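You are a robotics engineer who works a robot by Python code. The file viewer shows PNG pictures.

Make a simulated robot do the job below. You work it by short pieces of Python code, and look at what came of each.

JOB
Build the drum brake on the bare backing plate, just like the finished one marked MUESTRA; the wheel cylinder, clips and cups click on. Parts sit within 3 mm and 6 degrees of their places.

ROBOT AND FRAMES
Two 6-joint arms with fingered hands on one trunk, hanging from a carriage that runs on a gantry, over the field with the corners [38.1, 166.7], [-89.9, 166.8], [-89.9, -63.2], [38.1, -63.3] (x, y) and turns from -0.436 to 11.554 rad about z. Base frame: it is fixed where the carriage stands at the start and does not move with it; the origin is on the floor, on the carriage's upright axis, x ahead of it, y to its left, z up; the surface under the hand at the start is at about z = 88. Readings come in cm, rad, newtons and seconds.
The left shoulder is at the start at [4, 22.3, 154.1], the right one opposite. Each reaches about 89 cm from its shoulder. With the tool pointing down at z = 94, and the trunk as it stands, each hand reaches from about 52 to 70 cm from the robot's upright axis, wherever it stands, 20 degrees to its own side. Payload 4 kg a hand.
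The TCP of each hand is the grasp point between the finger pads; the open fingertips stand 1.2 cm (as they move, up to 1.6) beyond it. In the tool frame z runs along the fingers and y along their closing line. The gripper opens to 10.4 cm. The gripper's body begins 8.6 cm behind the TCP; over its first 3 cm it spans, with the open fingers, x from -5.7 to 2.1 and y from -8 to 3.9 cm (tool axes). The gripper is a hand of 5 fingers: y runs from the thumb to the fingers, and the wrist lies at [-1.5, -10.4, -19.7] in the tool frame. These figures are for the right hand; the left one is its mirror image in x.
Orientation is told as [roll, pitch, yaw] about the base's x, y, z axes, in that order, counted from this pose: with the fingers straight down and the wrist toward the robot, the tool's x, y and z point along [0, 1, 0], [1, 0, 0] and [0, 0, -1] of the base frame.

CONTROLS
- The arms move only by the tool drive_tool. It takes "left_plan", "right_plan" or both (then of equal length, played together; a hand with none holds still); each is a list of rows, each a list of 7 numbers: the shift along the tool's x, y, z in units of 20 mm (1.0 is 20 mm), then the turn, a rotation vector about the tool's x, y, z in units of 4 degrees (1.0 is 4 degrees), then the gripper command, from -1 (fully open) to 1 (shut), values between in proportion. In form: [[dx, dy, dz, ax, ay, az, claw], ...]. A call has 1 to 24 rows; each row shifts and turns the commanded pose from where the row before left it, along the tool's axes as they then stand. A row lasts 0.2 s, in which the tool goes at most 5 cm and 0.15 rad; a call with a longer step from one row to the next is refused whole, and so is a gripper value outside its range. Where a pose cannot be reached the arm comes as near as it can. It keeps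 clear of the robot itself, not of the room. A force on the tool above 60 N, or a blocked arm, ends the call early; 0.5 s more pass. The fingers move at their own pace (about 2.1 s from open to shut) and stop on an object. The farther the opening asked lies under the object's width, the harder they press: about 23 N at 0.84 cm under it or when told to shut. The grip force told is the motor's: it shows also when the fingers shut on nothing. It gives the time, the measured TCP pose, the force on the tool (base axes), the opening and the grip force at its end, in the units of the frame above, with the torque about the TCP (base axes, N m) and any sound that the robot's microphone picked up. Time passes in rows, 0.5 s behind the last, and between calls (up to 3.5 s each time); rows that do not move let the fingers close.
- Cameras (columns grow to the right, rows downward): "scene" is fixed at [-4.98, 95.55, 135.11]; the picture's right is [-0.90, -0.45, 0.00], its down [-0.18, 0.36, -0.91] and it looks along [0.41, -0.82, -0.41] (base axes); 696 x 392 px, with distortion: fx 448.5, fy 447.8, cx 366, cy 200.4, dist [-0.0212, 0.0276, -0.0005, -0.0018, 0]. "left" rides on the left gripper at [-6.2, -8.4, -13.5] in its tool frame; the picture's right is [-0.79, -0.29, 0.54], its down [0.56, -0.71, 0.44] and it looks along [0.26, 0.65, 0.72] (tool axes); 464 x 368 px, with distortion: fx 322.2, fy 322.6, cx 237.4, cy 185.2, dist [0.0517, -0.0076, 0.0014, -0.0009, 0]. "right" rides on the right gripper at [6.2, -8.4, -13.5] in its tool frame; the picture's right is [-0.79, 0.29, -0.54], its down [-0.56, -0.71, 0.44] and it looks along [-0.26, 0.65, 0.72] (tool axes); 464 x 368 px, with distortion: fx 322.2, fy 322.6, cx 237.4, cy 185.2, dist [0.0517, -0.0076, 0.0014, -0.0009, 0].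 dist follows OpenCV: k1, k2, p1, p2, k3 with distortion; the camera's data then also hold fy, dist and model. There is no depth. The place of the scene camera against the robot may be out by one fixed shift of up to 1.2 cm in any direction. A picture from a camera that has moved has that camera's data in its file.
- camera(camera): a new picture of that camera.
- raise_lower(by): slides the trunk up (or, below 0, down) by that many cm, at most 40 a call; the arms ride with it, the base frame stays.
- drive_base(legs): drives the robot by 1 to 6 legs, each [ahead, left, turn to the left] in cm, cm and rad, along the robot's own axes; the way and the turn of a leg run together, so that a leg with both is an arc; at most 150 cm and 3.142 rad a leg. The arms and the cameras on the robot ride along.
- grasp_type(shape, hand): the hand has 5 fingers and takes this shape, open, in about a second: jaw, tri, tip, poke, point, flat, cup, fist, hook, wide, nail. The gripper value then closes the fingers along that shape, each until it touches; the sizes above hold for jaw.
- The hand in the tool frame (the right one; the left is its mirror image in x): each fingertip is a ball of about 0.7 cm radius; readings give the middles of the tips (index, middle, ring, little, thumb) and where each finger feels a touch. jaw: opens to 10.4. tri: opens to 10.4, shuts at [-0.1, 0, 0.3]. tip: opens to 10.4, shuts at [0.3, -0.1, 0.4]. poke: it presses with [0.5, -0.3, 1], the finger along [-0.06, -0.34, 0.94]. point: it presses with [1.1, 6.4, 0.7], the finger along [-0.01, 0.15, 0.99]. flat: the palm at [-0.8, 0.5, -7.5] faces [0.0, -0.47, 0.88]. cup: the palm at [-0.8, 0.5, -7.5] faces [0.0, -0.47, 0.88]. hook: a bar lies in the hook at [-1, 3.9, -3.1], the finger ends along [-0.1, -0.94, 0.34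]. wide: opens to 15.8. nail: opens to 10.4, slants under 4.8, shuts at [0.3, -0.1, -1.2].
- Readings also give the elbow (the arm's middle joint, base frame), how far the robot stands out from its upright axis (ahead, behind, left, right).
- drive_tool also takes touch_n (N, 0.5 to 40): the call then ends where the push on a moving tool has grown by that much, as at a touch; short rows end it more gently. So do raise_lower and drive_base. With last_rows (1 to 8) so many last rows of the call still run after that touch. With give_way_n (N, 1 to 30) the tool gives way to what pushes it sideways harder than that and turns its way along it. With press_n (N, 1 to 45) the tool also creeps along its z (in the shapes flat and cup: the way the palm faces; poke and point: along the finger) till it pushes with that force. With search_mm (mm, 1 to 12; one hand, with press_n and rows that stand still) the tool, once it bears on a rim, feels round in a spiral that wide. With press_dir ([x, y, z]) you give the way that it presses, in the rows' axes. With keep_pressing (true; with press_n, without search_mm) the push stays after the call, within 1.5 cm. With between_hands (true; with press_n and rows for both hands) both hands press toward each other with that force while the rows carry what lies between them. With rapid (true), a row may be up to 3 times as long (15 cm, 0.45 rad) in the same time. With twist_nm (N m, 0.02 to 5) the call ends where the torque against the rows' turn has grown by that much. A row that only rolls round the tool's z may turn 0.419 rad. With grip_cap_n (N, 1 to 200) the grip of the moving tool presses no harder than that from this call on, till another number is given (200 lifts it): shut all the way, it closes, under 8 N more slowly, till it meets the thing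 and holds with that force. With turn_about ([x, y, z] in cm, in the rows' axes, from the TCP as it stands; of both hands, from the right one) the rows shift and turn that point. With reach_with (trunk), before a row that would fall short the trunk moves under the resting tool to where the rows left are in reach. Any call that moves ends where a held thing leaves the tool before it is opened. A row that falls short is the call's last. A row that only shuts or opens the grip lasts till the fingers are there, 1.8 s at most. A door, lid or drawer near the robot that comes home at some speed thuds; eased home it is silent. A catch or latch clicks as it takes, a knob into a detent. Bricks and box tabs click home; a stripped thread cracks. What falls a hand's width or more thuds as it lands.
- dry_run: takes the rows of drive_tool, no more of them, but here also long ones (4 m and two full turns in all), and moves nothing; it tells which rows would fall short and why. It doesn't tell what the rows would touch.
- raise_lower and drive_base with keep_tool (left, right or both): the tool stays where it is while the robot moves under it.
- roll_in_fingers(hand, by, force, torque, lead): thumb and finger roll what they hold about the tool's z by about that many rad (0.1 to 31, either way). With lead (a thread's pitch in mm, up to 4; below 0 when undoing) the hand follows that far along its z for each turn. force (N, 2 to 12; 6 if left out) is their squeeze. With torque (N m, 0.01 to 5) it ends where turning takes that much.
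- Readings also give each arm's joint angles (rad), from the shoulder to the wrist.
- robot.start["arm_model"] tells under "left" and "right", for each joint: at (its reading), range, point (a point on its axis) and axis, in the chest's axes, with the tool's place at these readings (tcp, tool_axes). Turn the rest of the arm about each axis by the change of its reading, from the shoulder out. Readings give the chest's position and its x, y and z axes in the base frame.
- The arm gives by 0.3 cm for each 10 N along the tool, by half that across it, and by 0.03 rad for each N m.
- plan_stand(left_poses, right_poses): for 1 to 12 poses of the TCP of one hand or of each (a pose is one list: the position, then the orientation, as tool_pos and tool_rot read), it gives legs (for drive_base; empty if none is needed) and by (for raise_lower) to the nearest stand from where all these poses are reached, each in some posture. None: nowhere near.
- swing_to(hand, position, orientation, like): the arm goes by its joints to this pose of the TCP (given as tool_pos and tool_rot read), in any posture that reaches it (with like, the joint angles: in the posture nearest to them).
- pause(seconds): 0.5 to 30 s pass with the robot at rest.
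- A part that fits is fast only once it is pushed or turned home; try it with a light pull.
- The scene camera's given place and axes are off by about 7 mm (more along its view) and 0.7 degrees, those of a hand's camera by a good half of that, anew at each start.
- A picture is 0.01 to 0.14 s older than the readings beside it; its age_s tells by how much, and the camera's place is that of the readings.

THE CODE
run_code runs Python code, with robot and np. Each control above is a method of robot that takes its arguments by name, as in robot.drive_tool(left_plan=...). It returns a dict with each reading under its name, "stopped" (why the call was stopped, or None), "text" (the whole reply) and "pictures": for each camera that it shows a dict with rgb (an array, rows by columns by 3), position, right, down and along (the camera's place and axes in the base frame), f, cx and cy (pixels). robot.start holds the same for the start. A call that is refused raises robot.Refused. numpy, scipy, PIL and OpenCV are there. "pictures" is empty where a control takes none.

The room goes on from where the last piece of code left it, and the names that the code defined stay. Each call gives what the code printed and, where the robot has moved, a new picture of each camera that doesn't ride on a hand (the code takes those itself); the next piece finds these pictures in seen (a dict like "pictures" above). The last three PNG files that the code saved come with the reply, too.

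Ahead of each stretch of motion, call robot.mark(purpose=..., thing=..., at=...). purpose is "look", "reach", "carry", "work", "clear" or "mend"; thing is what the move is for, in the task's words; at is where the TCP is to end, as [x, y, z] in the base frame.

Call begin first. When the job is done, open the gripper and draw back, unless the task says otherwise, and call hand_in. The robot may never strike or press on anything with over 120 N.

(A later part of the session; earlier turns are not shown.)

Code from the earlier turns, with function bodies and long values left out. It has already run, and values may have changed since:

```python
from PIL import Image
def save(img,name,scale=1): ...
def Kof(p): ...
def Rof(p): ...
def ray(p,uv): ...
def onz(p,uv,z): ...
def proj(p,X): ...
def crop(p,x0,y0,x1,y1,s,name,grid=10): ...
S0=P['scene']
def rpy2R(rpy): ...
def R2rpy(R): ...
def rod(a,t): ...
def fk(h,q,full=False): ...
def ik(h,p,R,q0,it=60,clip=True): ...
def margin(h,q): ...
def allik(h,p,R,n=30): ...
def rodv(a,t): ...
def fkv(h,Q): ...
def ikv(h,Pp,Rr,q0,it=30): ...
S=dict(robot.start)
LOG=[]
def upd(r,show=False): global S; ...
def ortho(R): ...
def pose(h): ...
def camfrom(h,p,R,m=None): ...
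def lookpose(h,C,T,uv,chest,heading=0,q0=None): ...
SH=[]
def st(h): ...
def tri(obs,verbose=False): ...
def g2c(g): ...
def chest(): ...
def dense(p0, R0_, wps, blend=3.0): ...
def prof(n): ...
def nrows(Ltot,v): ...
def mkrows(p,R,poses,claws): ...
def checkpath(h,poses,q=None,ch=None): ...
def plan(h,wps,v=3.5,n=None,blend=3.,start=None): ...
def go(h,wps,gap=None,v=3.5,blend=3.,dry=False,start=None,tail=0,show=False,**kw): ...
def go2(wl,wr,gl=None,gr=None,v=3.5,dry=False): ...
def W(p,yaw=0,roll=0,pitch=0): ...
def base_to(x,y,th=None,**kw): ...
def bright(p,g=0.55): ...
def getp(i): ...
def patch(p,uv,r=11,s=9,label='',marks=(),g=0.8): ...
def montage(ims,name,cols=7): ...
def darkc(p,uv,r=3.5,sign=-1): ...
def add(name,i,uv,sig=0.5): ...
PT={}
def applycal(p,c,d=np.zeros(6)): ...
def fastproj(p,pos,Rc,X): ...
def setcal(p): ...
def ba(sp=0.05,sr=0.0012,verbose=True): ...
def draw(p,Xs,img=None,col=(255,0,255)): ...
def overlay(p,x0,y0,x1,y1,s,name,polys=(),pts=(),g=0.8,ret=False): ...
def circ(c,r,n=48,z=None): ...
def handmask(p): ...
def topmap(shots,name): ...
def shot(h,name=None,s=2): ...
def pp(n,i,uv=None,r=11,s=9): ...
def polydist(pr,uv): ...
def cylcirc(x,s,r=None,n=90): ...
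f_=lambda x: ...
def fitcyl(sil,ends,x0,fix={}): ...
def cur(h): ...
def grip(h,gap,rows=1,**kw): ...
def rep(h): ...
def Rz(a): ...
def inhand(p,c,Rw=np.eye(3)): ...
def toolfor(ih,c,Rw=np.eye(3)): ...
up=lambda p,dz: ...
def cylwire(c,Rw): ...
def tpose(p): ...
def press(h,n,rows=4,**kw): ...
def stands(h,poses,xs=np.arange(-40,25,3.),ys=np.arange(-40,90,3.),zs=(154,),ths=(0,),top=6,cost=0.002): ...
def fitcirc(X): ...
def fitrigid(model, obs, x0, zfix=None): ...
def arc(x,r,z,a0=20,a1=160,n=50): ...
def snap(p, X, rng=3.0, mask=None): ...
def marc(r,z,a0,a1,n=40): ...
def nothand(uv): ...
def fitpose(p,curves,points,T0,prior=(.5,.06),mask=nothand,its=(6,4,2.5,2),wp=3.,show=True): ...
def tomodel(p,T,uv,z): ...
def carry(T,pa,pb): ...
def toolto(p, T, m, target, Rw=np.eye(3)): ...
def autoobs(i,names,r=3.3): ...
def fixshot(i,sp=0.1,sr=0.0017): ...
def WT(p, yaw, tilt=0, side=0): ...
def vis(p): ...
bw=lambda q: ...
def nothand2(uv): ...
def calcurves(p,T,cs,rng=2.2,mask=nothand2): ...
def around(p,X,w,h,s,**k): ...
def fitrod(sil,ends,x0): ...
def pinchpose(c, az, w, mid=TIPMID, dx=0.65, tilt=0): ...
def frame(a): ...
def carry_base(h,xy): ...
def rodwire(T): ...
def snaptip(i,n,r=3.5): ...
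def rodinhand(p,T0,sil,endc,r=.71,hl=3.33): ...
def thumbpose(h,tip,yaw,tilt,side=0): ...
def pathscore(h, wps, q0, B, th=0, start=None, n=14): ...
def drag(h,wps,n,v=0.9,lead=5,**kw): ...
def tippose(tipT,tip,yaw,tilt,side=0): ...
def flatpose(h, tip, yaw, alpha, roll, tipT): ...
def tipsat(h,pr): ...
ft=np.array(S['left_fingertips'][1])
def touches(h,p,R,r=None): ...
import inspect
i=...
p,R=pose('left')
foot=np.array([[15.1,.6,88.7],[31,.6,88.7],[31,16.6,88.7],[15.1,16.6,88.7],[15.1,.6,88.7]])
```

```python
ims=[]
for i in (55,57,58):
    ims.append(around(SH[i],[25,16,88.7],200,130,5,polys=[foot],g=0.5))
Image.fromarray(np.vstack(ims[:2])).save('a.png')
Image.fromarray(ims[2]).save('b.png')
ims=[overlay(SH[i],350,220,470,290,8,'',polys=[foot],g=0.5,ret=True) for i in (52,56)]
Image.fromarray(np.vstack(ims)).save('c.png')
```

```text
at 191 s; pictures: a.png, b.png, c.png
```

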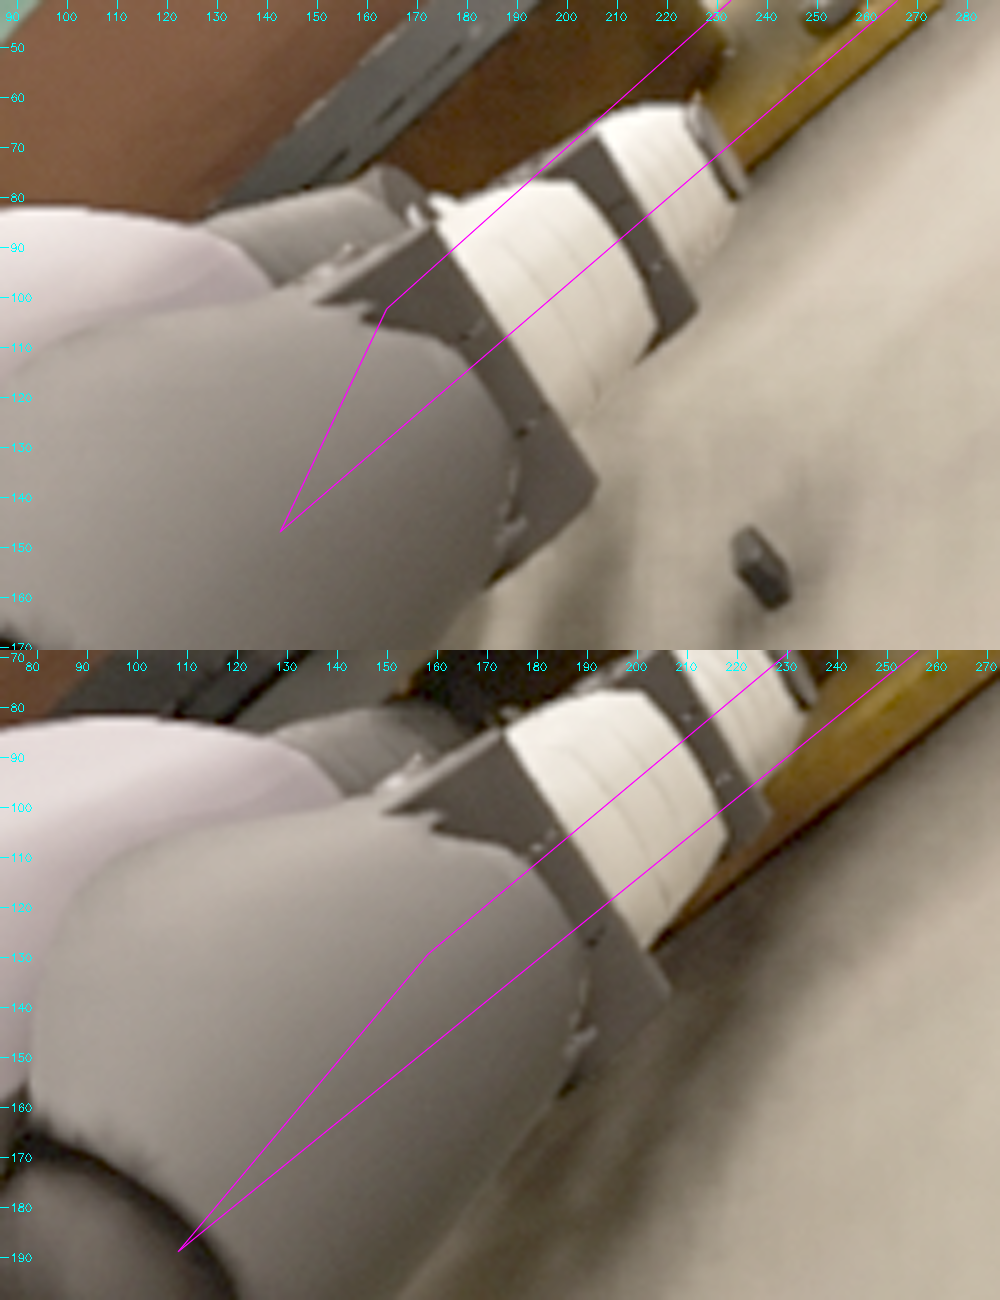

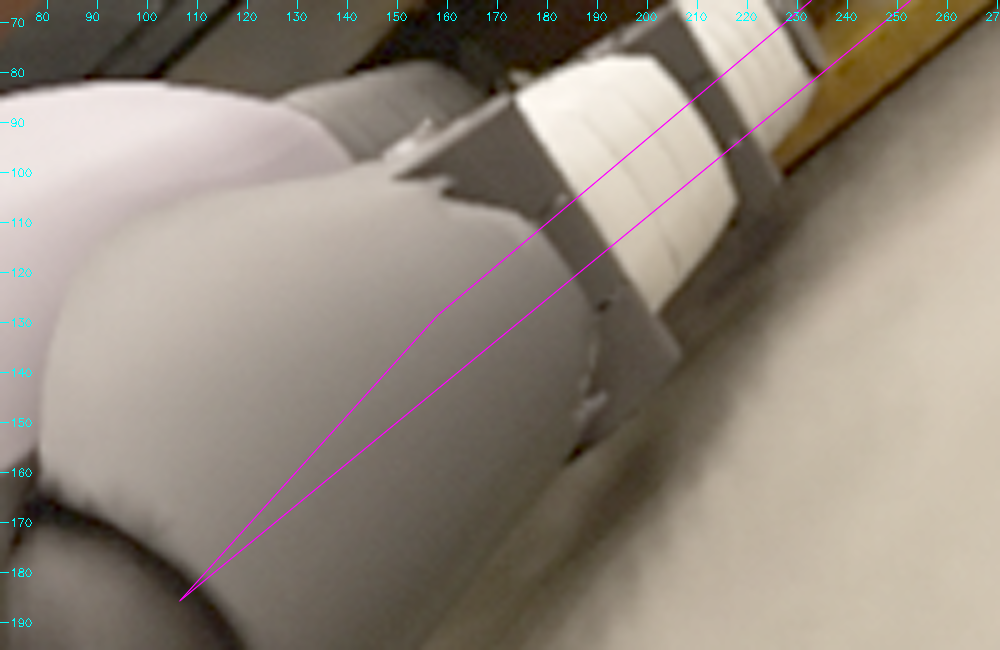

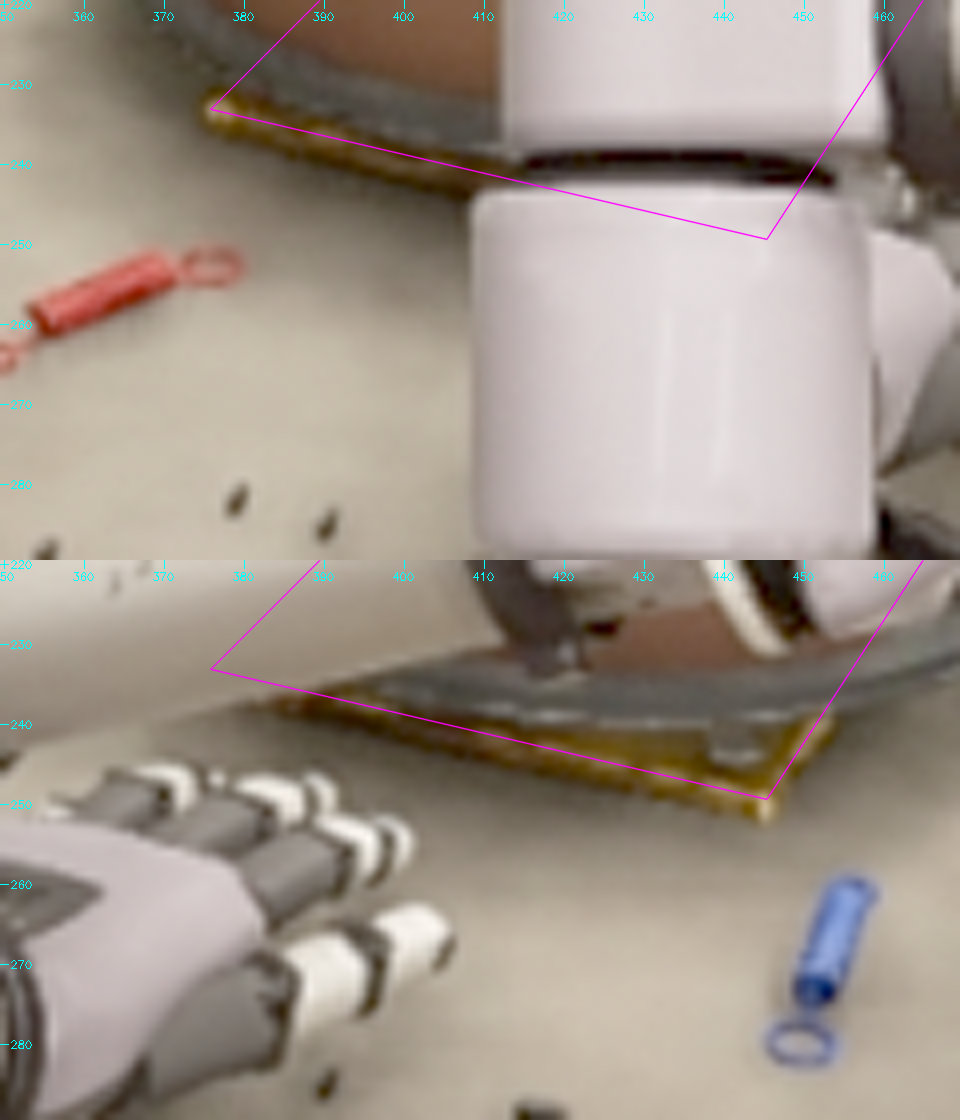

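```python
def avgshot(h,n=8):
    i=shot(h); p=SH[-1]
    acc=p['rgb'].astype(float)
    for k in range(n-1): acc+=robot.camera(camera=h)['pictures'][h]['rgb']
    p['rgbf']=acc/n; p['rgb']=np.round(acc/n).astype(np.uint8); return p
p=avgshot('scene',8)
q=dict(p); q['rgb']=np.clip(p['rgbf']*2.2,0,255).astype(np.uint8)
overlay(q,375,228,435,262,18,'a.png',polys=[foot],g=0.7)
for uv in [(410,243),(412,243),(408,246),(400,241),(396,241)]: print(uv,onz(p,uv,88.7).round(2))
print(S['time_s'])
```

```text
shot 64 scene
(410, 243) [22.62 17.36 88.7 ]
(412, 243) [22.24 17.17 88.7 ]
(408, 246) [22.54 18.74 88.7 ]
(400, 241) [24.85 17.51 88.7 ]
(396, 241) [25.62 17.89 88.7 ]
190.6
at 191 s; pictures: a.png
```

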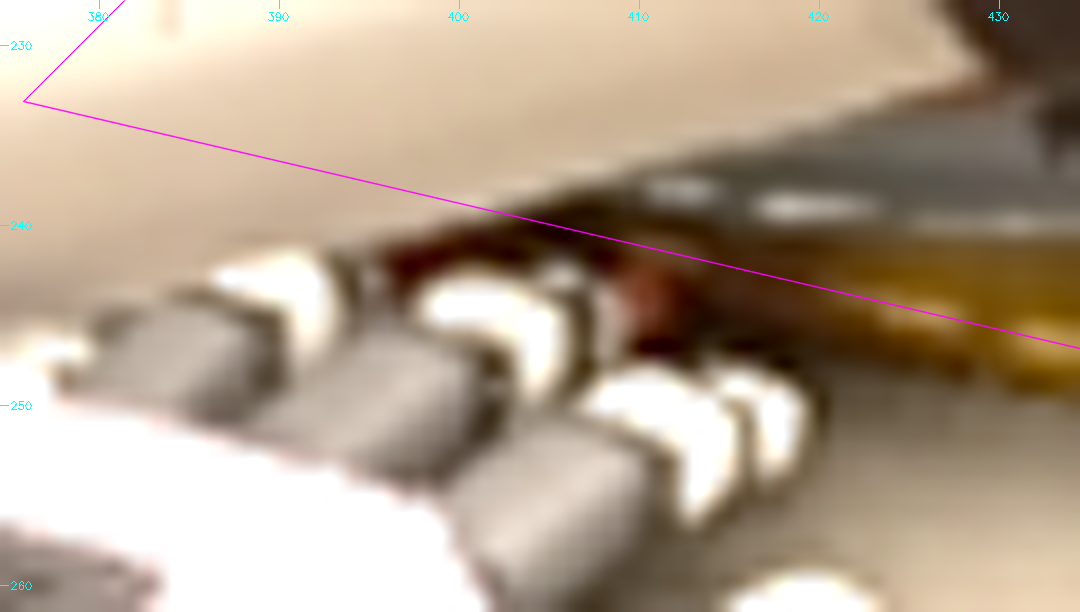

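```python
p=SH[64]; a=p['rgbf']
np.set_printoptions(linewidth=220)
print('cols',list(range(393,416)))
for v in range(237,249): print(v,' '.join('%3d/%-3d'%(a[v,u,0],a[v,u,1]) for u in range(393,416)))
b=SH[56]['rgb']
print()
for v in range(237,249): print(v,' '.join('%3d/%-3d'%(b[v,u,0],b[v,u,1]) for u in range(393,416)))
for l in LOG[-6:]: print({k:l[k] for k in l if k in('left_tool_pos','left_wrist_force','left_touch','stopped','time_s')})
```

```text
cols [393, 394, 395, 396, 397, 398, 399, 400, 401, 402, 403, 404, 405, 406, 407, 408, 409, 410, 411, 412, 413, 414, 415]
237  87/73   87/72   87/72   86/72   86/72   85/72   85/72   85/72   85/72   86/73   87/74   87/74   86/74   86/74   86/75   79/69   64/55   49/42   45/38   41/34   33/27   26/21   24/19 
238  85/70   85/71   85/71   85/71   86/72   85/72   86/73   87/74   88/75   87/75   87/75   85/73   69/59   50/41   39/31   34/26   31/25   30/25   50/45   55/51   59/55   42/38   26/22 
239  83/69   84/70   85/71   86/72   87/74   89/76   88/75   88/76   88/76   69/58   50/40   34/25   23/15   14/7     9/3    11/5    15/10   17/12   25/20   28/24   31/27   26/22   24/20 
240  83/70   84/72   85/72   82/69   80/66   75/61   56/43   41/29   34/24   25/16   15/7     8/1     6/0     7/1     9/3    10/4    13/6    14/7    13/5    11/4    12/6    14/8    19/14 
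241  72/61   70/59   61/50   47/35   38/24   32/18   22/9    16/4    11/1    11/2    10/2    12/5     9/3     6/1     7/2    10/3    17/8    28/16   30/18   26/15   19/10   14/6    16/7  
242  43/34   40/32   42/32   24/12   14/1    14/0    14/1    21/10   22/12   15/6    10/2    15/8    29/22   30/24   13/6     9/0    17/3    28/11   31/15   29/15   27/16   18/8    16/6  
243  61/53   25/18   53/44   34/23   15/2    27/14   53/41   74/63   80/70   69/59   54/44   46/37   68/61   77/70   38/31   30/19   32/15   37/15   30/10   19/4    18/6    16/6    18/7  
244  83/74   28/21   39/31   31/22   26/16   68/57  128/117 147/135 152/141 151/140 125/114  92/83   60/51   34/27   29/22   68/56   55/35   41/17   33/11   17/2    10/1    13/4    16/7  
245  89/80   42/34   40/33   44/36   41/33   81/72  158/148 158/148 149/138 158/146 139/128 144/133 125/115  54/46   22/14   64/53   67/50   45/23   31/11   15/3     8/2     7/1    10/3  
246  78/69   46/38   56/49   60/53   57/50   56/48   71/62   72/64   78/68  103/92  128/117 157/145 139/128  66/57   25/17   62/53   57/43   29/13   18/4    11/2     7/2     8/4     9/4  
247  68/59   64/56   75/67   78/71   81/73   79/71   68/60   53/46   39/31   39/30   78/69  146/135 135/124  66/57   27/20   62/54   42/31   14/3     9/0     7/0    11/5    19/13   11/6  
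248  70/62   74/66   78/70   82/73   87/79   89/81   86/78   70/63   37/30   19/13   54/46  130/120 113/103  52/43   19/12   50/42   58/49   74/65   71/63   38/31   25/18   52/44   59/51 

237  39/27   43/31   41/30   33/22   31/21   25/17   25/19   23/18   25/21   29/25   32/28   27/23   23/19   23/20   22/20   23/21   24/22   25/23   30/27   31/28   32/29   29/26   28/25 
238  24/13   31/20   42/30   47/35   49/37   36/25   28/19   17/11   17/11   21/16   23/17   22/15   21/14   22/17   24/19   25/21   33/29   39/35   50/46   53/49   57/53   42/39   33/30 
239  11/3    13/4    16/7    21/12   21/11   25/15   26/17   17/9    13/6    14/7    18/10   17/7    16/7    16/7    17/8    16/8    16/9    20/14   29/23   31/26   34/29   35/31   46/42 
240   9/3     9/3     8/2     9/3    10/4    15/7    18/9    18/9    18/10   16/8    15/6    15/4    15/4    16/5    15/4    15/6    16/7    18/9    18/8    15/6    17/8    19/12   30/24 
241  14/9    15/10   12/7     8/4     9/4    11/6    12/6    16/8    16/7    17/9    20/11   22/12   21/10   20/8    20/9    21/9    28/15   39/25   40/25   35/21   28/14   20/8    21/11 
242  24/19   23/18   20/15   18/13   16/10   14/8    11/6    11/4    12/5    13/6    15/8    17/9    19/9    24/12   22/11   24/12   28/14   38/22   45/28   48/30   43/26   31/16   27/12 
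243  28/23   27/22   25/19   27/21   24/18   23/17   21/15   19/14   17/11   14/8    12/6    12/6    13/6    13/5    14/5    18/8    22/10   29/15   35/18   39/21   38/21   37/21   35/18 
244  30/23   29/23   29/23   31/25   29/23   27/21   26/21   26/20   26/20   23/17   20/14   18/13   17/12   14/8    11/4    14/7    13/5    15/4    21/8    27/13   34/20   38/23   34/19 
245  38/31   37/30   35/28   34/27   31/25   28/23   28/23   27/21   30/23   27/21   25/19   26/20   24/19   23/17   23/17   20/14   19/12   18/11   19/10   19/10   20/10   23/11   24/12 
246  45/37   43/36   43/35   41/34   39/32   37/30   34/28   32/26   31/24   32/26   31/25   30/25   28/23   26/21   27/21   26/20   27/21   26/20   26/20   23/17   21/14   21/13   21/13 
247  49/40   50/42   49/41   47/40   44/37   42/35   40/33   39/32   37/30   35/29   34/28   32/27   31/25   32/26   31/25   30/23   28/22   29/23   29/24   28/23   26/21   27/21   26/20 
248  52/44   57/49   53/46   53/45   52/44   50/42   45/38   43/35   42/35   40/33   39/33   38/32   36/29   37/30   37/30   35/29   32/27   32/26   29/24   29/24   29/24   31/25   31/25 
{'stopped': None}
{'stopped': None}
{'stopped': None}
{'stopped': None}
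{'stopped': None}
{'stopped': None}
at 191 s; pictures: none, as the robot has not moved
```

```python
p=SH[64]
for uv in [(417.5,290),(407,306),(443,305),(379,282),(390.5,286),(355,289),(383,340),(421,345),(358,328)]: print(uv,onz(p,uv,88.4).round(1))
print('blue',onz(p,(449.7,280),88.2).round(2),onz(p,(456.5,261),88.2).round(2))
print(ft)
overlay(S0,300,220,520,392,5,'a.png',g=0.8)
```

```text
(417.5, 290) [15.4 32.2 88.4]
(407, 306) [15.4 37.3 88.4]
(443, 305) [10.  34.4 88.4]
(379, 282) [22.7 33.  88.4]
(390.5, 286) [20.3 33.2 88.4]
(355, 289) [25.6 36.9 88.4]
(383, 340) [15.6 46.8 88.4]
(421, 345) [10.  45.2 88.4]
(358, 328) [20.3 46.  88.4]
blue [11.23 26.29 88.2 ] [11.94 19.2  88.2 ]
[ 1.01 10.52 -1.91]
at 191 s; pictures: a.png
```

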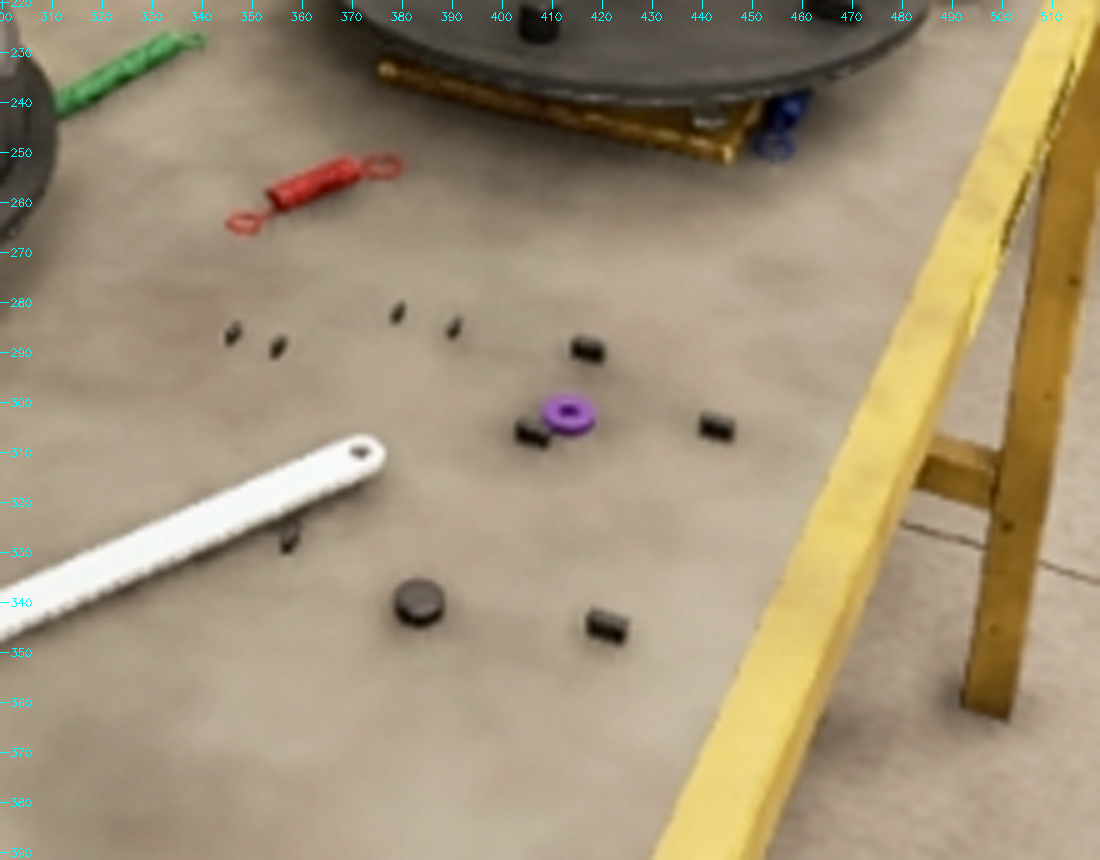

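```python
robot.mark(purpose='mend',thing='lever',at=flatpose('left',[24.0,17.45,89.0],-90,3,2,ft)[0].round(1).tolist())
r=go('left',[flatpose('left',[22.9,19.1,89.55],-90,3,2,ft),flatpose('left',[24.0,17.45,89.55],-90,3,2,ft),flatpose('left',[24.0,17.45,88.7],-90,3,2,ft)],v=0.6,blend=0.4,touch_n=2.0)
rep('left'); p,R=pose('left'); print([(p+R@np.array(t)).round(2).tolist() for t in S['left_fingertips']]); print(touches('left',p,R))
```

```text
STOPPED: stopped in row 9 (left hand): the force on the tool changed by as much as was asked; the commanded pose now lies on the row's line, as far along as the tool got
left pos [23.36, 26.19, 82.67] rot [0.041, -0.437, -1.587] F [-0.3, 0.5, 2.7] T [-0.24, -0.05, -0.03] gap 9.6 grip 0.0 t 193.3
{'left_touch': [None, [1.02, 10.43, -1.43], None, None, None], "left joints allow a turn about the tool's z of": [1.047, -2.269], 'stopped in row 9 (left hand)': "the force on the tool changed by as much as was asked; the commanded pose now lies on the row's line, as far along as the tool got"}
[[21.58, 18.53, 88.95], [24.15, 17.46, 88.89], [26.61, 18.44, 89.06], [29.03, 20.97, 89.04], [19.08, 22.9, 89.19]]
[None, [24.18, 17.35, 88.42], None, None, None]
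at 193 s; pictures: scene
```

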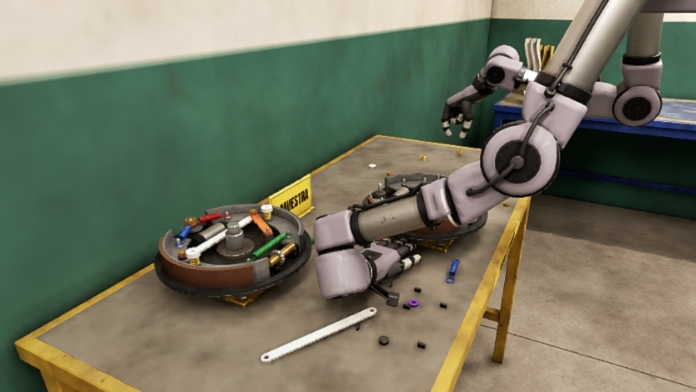

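```python
z=88.89
w=[flatpose('left',[19.6,19.9,z],-90,5,2,ft),flatpose('left',[18.0,27.8,z],-90,12,1,ft)]
print(len(plan('left',w,1.0,blend=2)))
robot.mark(purpose='work',thing='lever',at=w[-1][0].round(1).tolist())
r=drag('left',w,2.5,v=1.0,lead=1)
p,R=pose('left'); print([(p+R@np.array(t)).round(2).tolist() for t in S['left_fingertips']]); print(touches('left',p,R))
p=avgshot('scene',4); overlay(p,340,220,480,320,7,'a.png',g=0.6)
```

```text
17
left pos [16.96, 37.38, 83.71] rot [0.016, -0.281, -1.572] F [0.4, -0.5, 2.1] T [-0.2, 0.02, -0.01] gap 0.01 grip 0.1 t 197.4
{'left_touch': [[-1.49, 9.37, -1.73], [0.99, 10.45, -1.45], None, None, None], "left joints allow a turn about the tool's z of": [1.222, -4.712]}
[[15.44, 28.8, 88.65], [17.95, 27.72, 88.64], [20.39, 28.75, 88.74], [22.8, 31.28, 89.06], [12.95, 33.21, 89.77]]
[[15.43, 28.85, 87.95], [17.92, 27.75, 88.02], None, None, None]
shot 65 scene
at 197 s; pictures: scene, a.png
```

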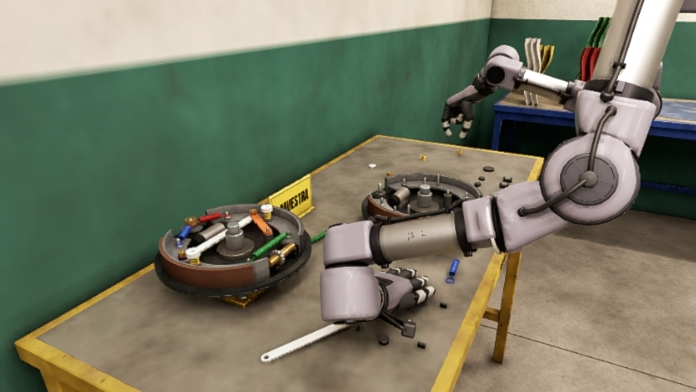

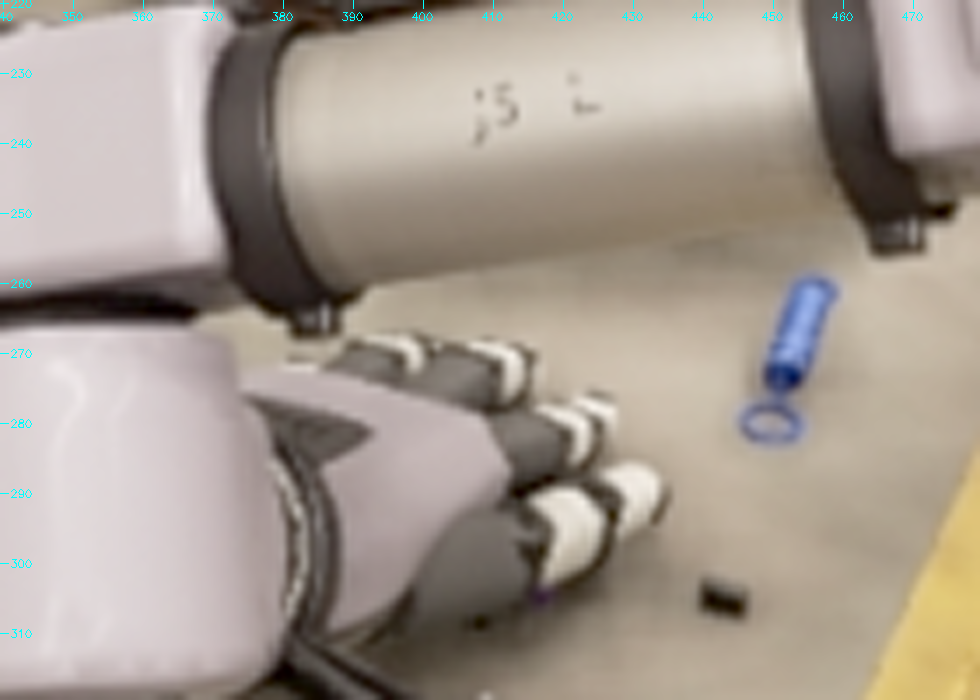

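```python
p=avgshot('left',4); overlay(p,0,0,464,368,2,'a.png',polys=[foot],g=0.6)
overlay(p,130,0,330,130,5,'b.png',polys=[foot],g=0.5)
print(LOG[-1].get('text'))
```

```text
shot 66 left
taken
at 197 s; pictures: a.png, b.png
```

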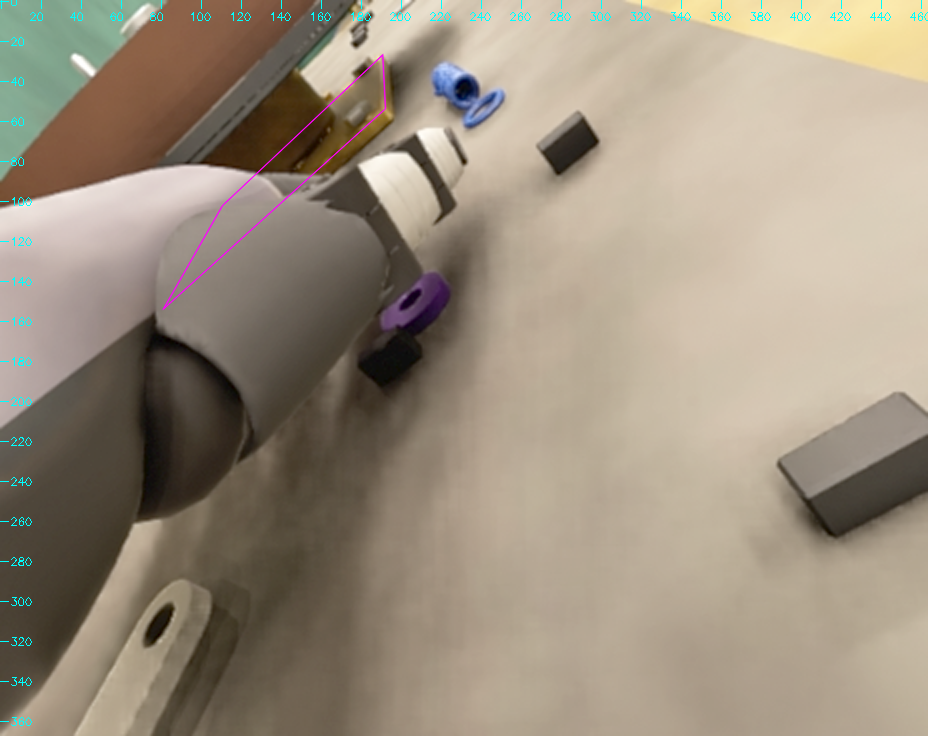

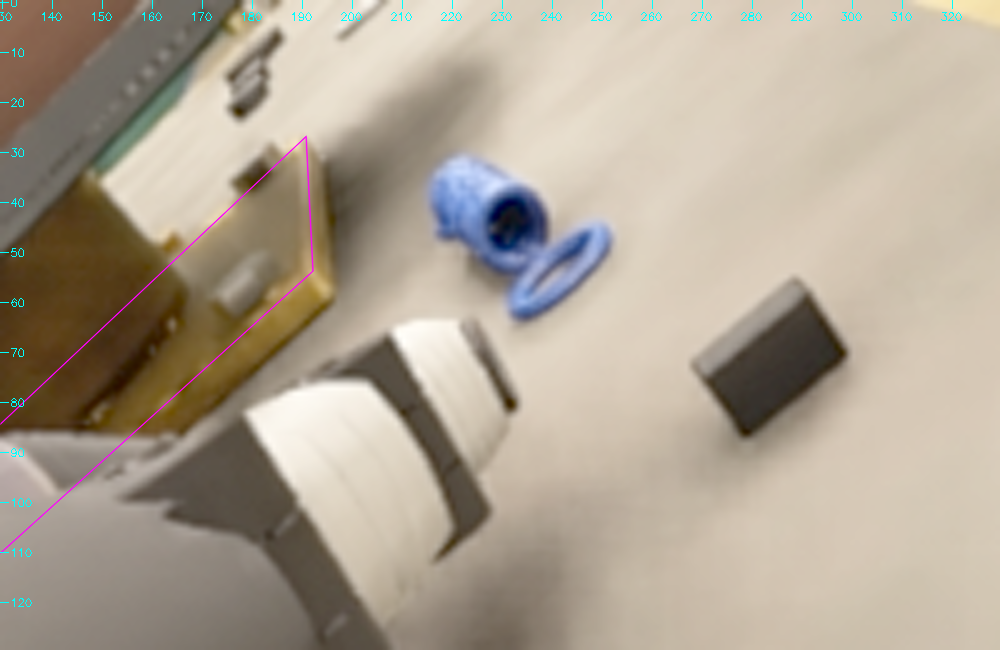

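```python
w=flatpose('left',[19.5,27.0,93.0],-88,0,1,ft)
robot.mark(purpose='look',thing='lever',at=w[0].round(1).tolist())
r=go('left',[flatpose('left',[18.2,27.8,90],-90,9,1,ft),w],v=1.8,blend=1)
rep('left')
p=avgshot('left',4); overlay(p,0,0,464,368,2,'a.png',polys=[foot],g=0.6)
Image.fromarray(around(p,[25,17,88.3],200,130,5,polys=[foot],g=0.5)).save('b.png')
```

```text
left pos [18.36, 35.21, 86.33] rot [0.023, -0.48, -1.544] F [0.1, -0.6, -0.1] T [-0.01, 0.0, 0.01] gap 0.01 grip 0.0 t 199.1
{"left joints allow a turn about the tool's z of": [1.222, -4.363]}
shot 67 left
at 199 s; pictures: scene, a.png, b.png
```

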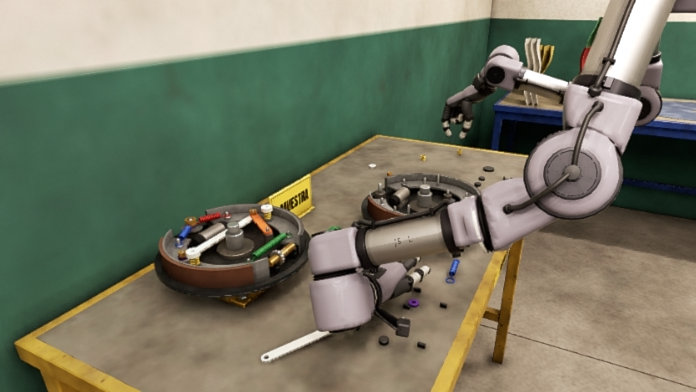

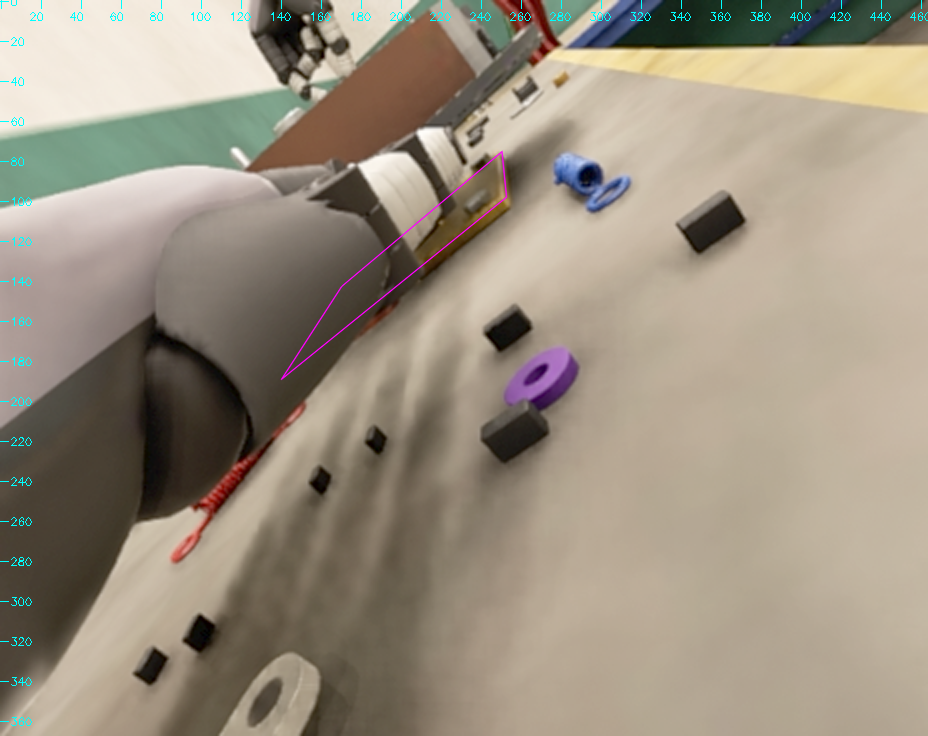

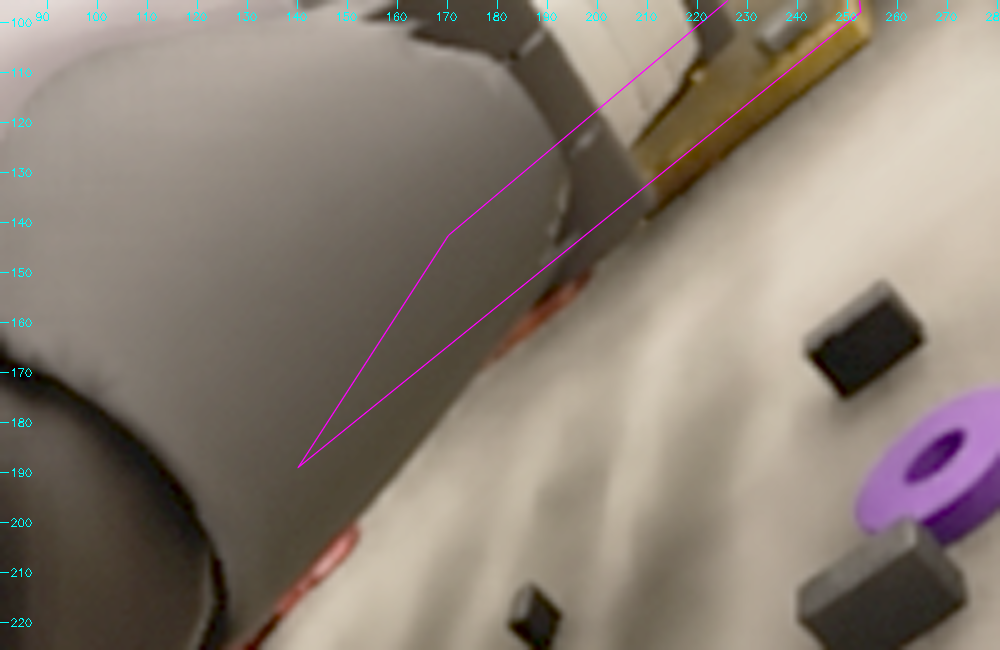

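```python
p=SH[67]
overlay(p,170,138,215,175,22,'a.png',polys=[foot],g=0.6)
for uv in [(199,151),(191.5,155.5),(178,168),(188,161)]: print(uv,onz(p,uv,88.35).round(2),onz(p,uv,88.1).round(2))
print(proj(p,PT['boltA']),proj(p,PT['purple']),proj(p,PT['rloop1']),proj(p,PT['rloop2']),proj(p,PT['sB']))
print(robot.start.keys())
print(robot.start.get('text'))
```

```text
(199, 151) [22.07 18.85 88.35] [22.53 17.55 88.1 ]
(191.5, 155.5) [23.2  18.24 88.35] [23.7  16.92 88.1 ]
(178, 168) [24.89 18.96 88.35] [25.46 17.67 88.1 ]
(188, 161) [23.44 19.34 88.35] [23.95 18.06 88.1 ]
[239.46862452  98.44089934] [269.15029011 187.52715035] [ 94.37866167 272.65780956] [147.01249456 207.11193032] [133.90394714 349.96781604]
dict_keys(['stopped', 'text', 'time_s', 'left_tool_pos', 'left_tool_rot', 'left_wrist_force', 'left_ft_torque', 'left_finger_gap', 'left_grasp_force', 'left_shape', 'left_fingertips', 'left_joint angles', 'left_elbow', 'right_tool_pos', 'right_tool_rot', 'right_wrist_force', 'right_ft_torque', 'right_finger_gap', 'right_grasp_force', 'right_shape', 'right_fingertips', 'right_joint angles', 'right_elbow', 'trunk travel left (down, up)', 'robot x, y, heading', 'stands out', 'chest position', 'chest axes', 'pictures', 'arm_model'])
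time_s: 0.0
left_tool_pos: [47.98, 19.71, 125.7]
left_tool_rot: [-0.009, -0.001, -0.006]
left_wrist_force: [0.3, -0.4, -0.8]
left_ft_torque: [-0.01, -0.01, 0.01]
left_finger_gap: 10.36
left_grasp_force: 0.2
left_shape: jaw
left_fingertips: [[-1.05, 5.8, 0.26], [1.08, 5.92, 0.5], [3.1, 5.9, 0.02], [5.47, 5.44, -1.8], [-0.07, -6.01, 0.22]]
left_joint angles: [0.321, 0.278, 0.0, 2.176, -2.861, 1.829, -2.976]
left_elbow: [16.99, 31.7, 123.78]
right_tool_pos: [53.79, -32.87, 124.42]
right_tool_rot: [-0.001, 0.001, 0.001]
right_wrist_force: [1.0, 0.2, -0.8]
right_ft_torque: [0.0, 0.02, 0.0]
right_finger_gap: 10.36
right_grasp_force: 0.1
right_shape: jaw
right_fingertips: [[1.15, 5.85, 0.27], [-1.0, 5.84, 0.44], [-3.11, 5.93, 0.07], [-5.54, 5.49, -1.87], [0.0, -5.85, 0.26]]
right_joint angles: [-0.874, 2.44, 0.0, 1.965, 0.093, -0.358, 2.353]
right_elbow: [26.24, -44.47, 168.58]
trunk travel left (down, up): [-71.4, 8.6]
robot x, y, heading: [0.26, 0.06, 0.0]
stands out: [61.4, 9.4, 37.9, 52.1]
chest position: [0.01, 0.04, 154.16]
chest axes: [[1.0, 0.0, 0.0], [0.0, 1.0, 0.0], [0.0, 0.0, 1.0]]
at 199 s; pictures: a.png
```

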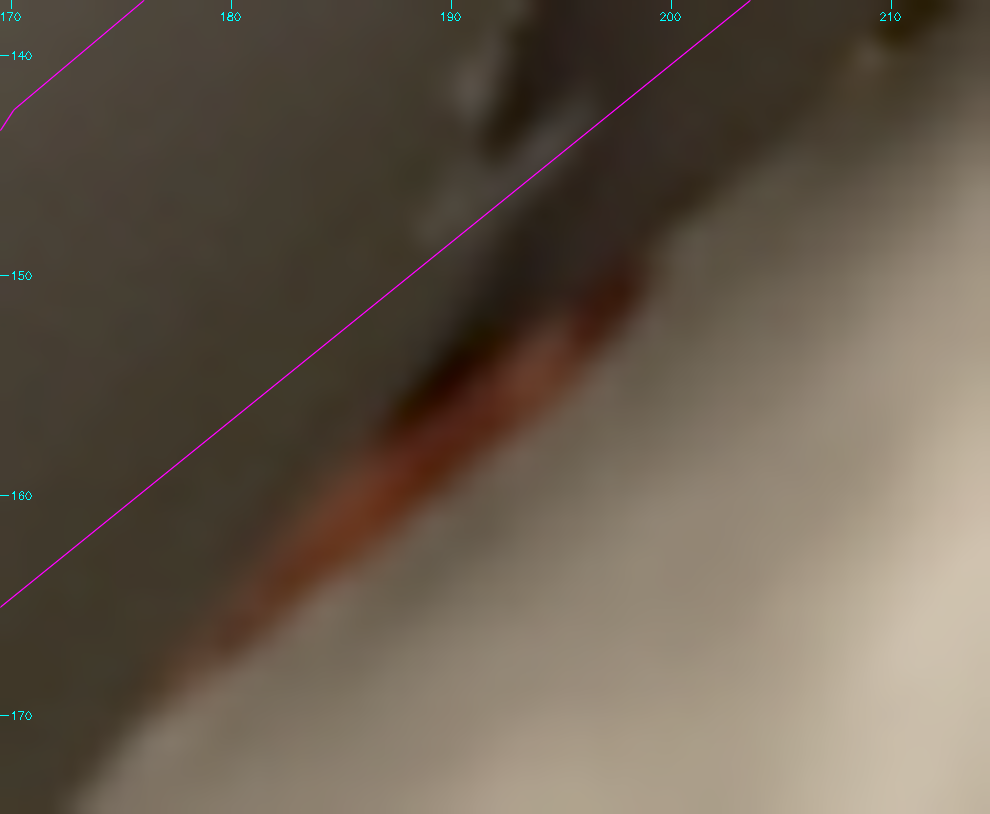

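```python
w=flatpose('left',[21.5,26.5,96.5],-84,-3,1,ft)
print(w[0])
robot.mark(purpose='look',thing='lever',at=w[0].round(1).tolist())
r=go('left',[w],v=1.8,blend=1)
rep('left')
p=avgshot('left',6); overlay(p,0,0,464,368,2,'a.png',polys=[foot],g=0.6)
Image.fromarray(around(p,[26,17,88.3],120,100,9,polys=[foot],g=0.5)).save('b.png')
```

```text
[19.77839693 34.39698125 89.42805755]
left pos [19.81, 34.62, 89.48] rot [0.017, -0.542, -1.476] F [0.2, -0.1, 1.0] T [-0.01, 0.01, 0.01] gap 0.01 grip 0.2 t 199.9
{"left joints allow a turn about the tool's z of": [1.047, -4.014]}
shot 68 left
at 200 s; pictures: scene, a.png, b.png
```

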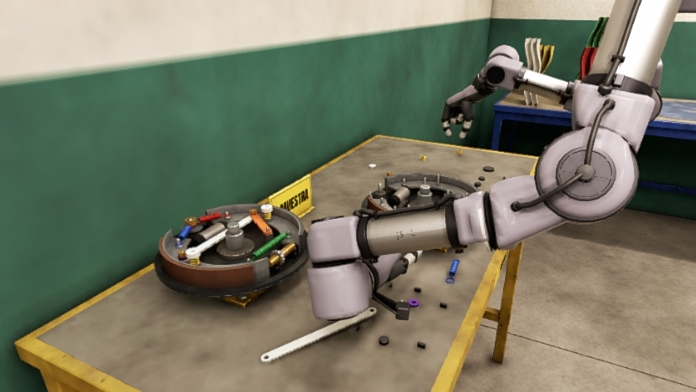

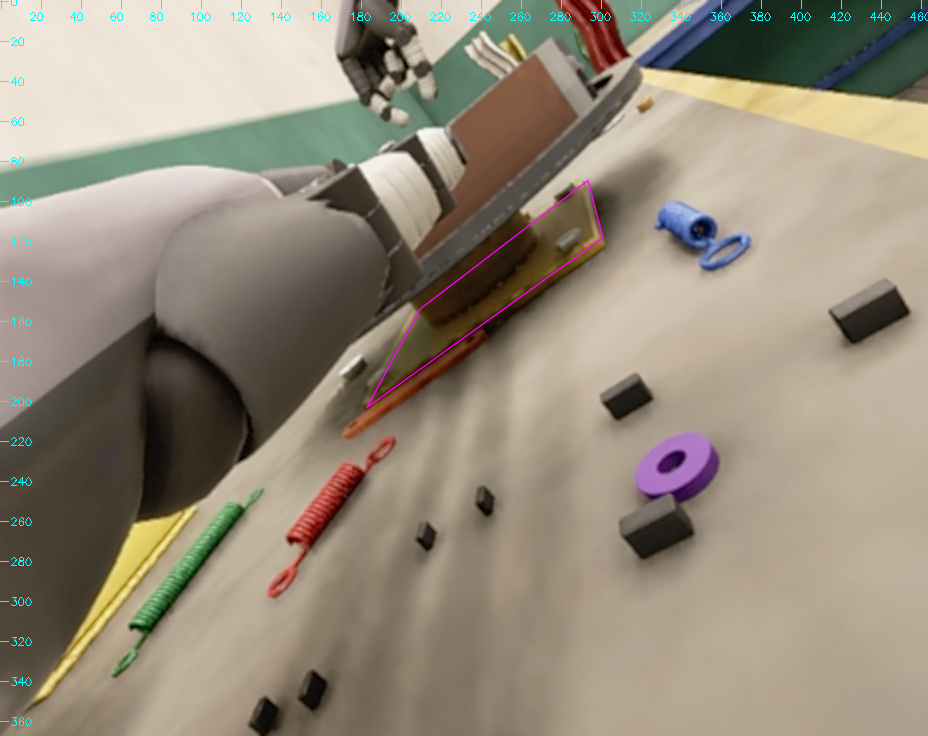

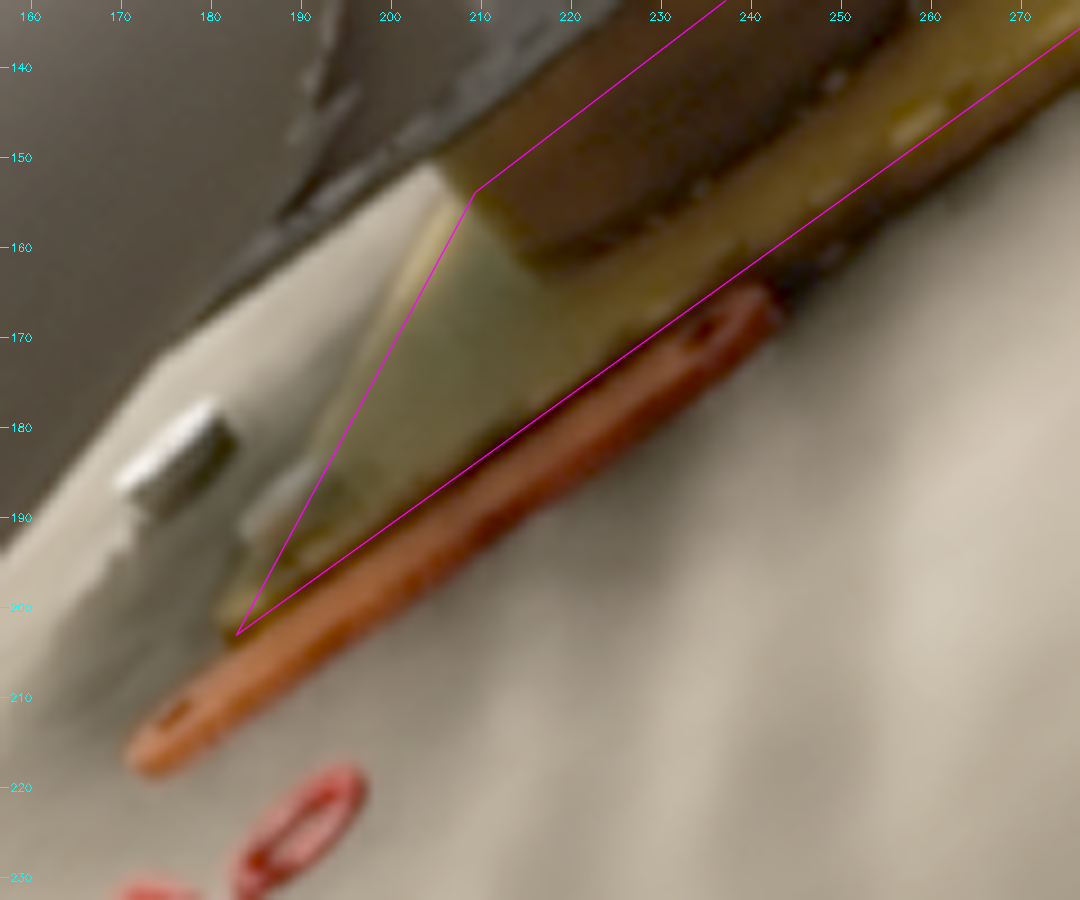

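```python
p=SH[68]
names=['purple','rloop1','rloop2','gloop1','gloop2','cup1','clipS2','boltA','footA','footB']
montage([pp(n,68,r=14,s=7) for n in names]+[pp('x',68,(235,169),r=14,s=7),pp('x',68,(176,212),r=14,s=7)],'a.png',6)
for uv in [(235,169),(176,212)]: print(uv,onz(p,uv,88.35).round(2),onz(p,uv,88.45).round(2))
```

```text
(235, 169) [23.6  16.45 88.35] [23.46 16.84 88.45]
(176, 212) [32.34 16.79 88.35] [32.09 17.17 88.45]
at 200 s; pictures: a.png
```

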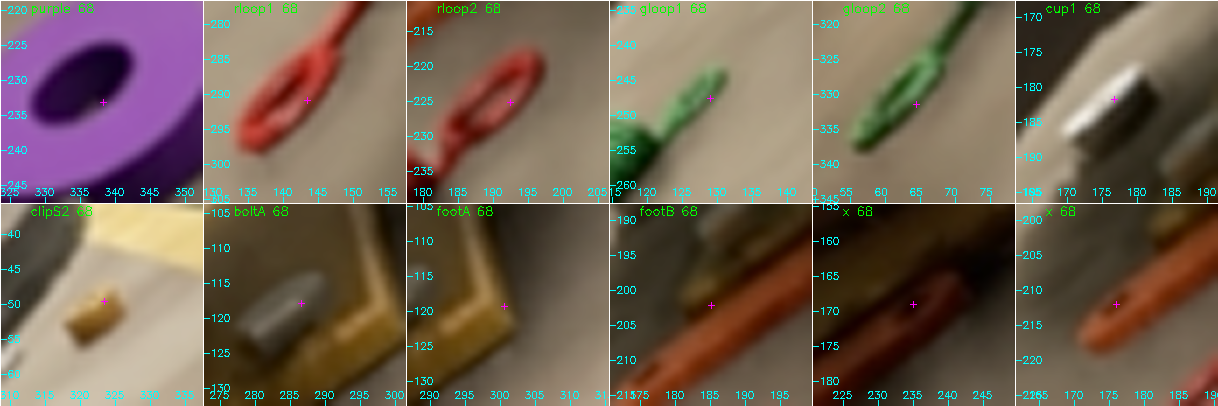

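```python
add('purple',68,(335.4,230.5),1);add('rloop1',68,(141.2,290.3),.7);add('gloop1',68,(127,247),.7);add('gloop2',68,(62.3,330.5),.7);add('cup1',68,(174.6,181.4),.7);add('clipS2',68,(321.5,50),1)
fixshot(68,sp=0.15,sr=0.003)
p=SH[68]
for uv in [(235,169),(176,212)]: print(uv,onz(p,uv,88.35).round(2),onz(p,uv,88.45).round(2))
for uv in [(228,182),(200,202),(185,212)]: print('low edge',onz(p,uv,88.05).round(2))
for uv in [(250,160.5),(265,149.5)]: print('foot low edge',onz(p,uv,88.05).round(2))
print('red',onz(p,(190,224.5),88.2).round(2),onz(p,(141.2,290.3),88.2).round(2))
for uv in [(242,251),(213,268),(312,199),(156,346),(131,359)]: print(onz(p,uv,88.4).round(2))
A=np.array([23.2,17.5,88.38]);B=np.array([31.8,17.6,88.38])
def stadium(A,B,r,z=None):
    A=np.array(A,float);B=np.array(B,float); a0=np.arctan2(*(B-A)[1::-1]); t=np.linspace(-np.pi/2,np.pi/2,14)
    P_=[B+r*np.array([np.cos(a0+x),np.sin(a0+x),0]) for x in t]+[A-r*np.array([np.cos(a0+x),np.sin(a0+x),0]) for x in t]; return np.array(P_+P_[:1])
Image.fromarray(around(p,[27,17,88.3],100,80,10,polys=[stadium(A,B,.8),circ(A,.35),circ(B,.35),foot],g=0.5)).save('b.png')
```

```text
DP [-0.06  0.05 -0.14] [ 0.05  0.08 -0.19] [ 0.2 -0.4  0.3  0.2  0.2 -0.8 -0.3  0.4  0.8 -0.1 -0.1  0.5]
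(235, 169) [23.26 17.12 88.35] [23.12 17.5  88.45]
(176, 212) [31.78 17.47 88.35] [31.54 17.85 88.45]
low edge [24.21 18.59 88.05]
low edge [28.04 18.7  88.05]
low edge [30.29 18.53 88.05]
foot low edge [21.54 16.7  88.05]
foot low edge [19.61 16.59 88.05]
red [27.78 23.46 88.2 ] [30.73 29.94 88.2 ]
[20.35 33.15 88.4 ]
[22.54 33.11 88.4 ]
[15.62 32.13 88.4 ]
[25.45 37.   88.4 ]
[27.35 36.96 88.4 ]
at 200 s; pictures: b.png
```

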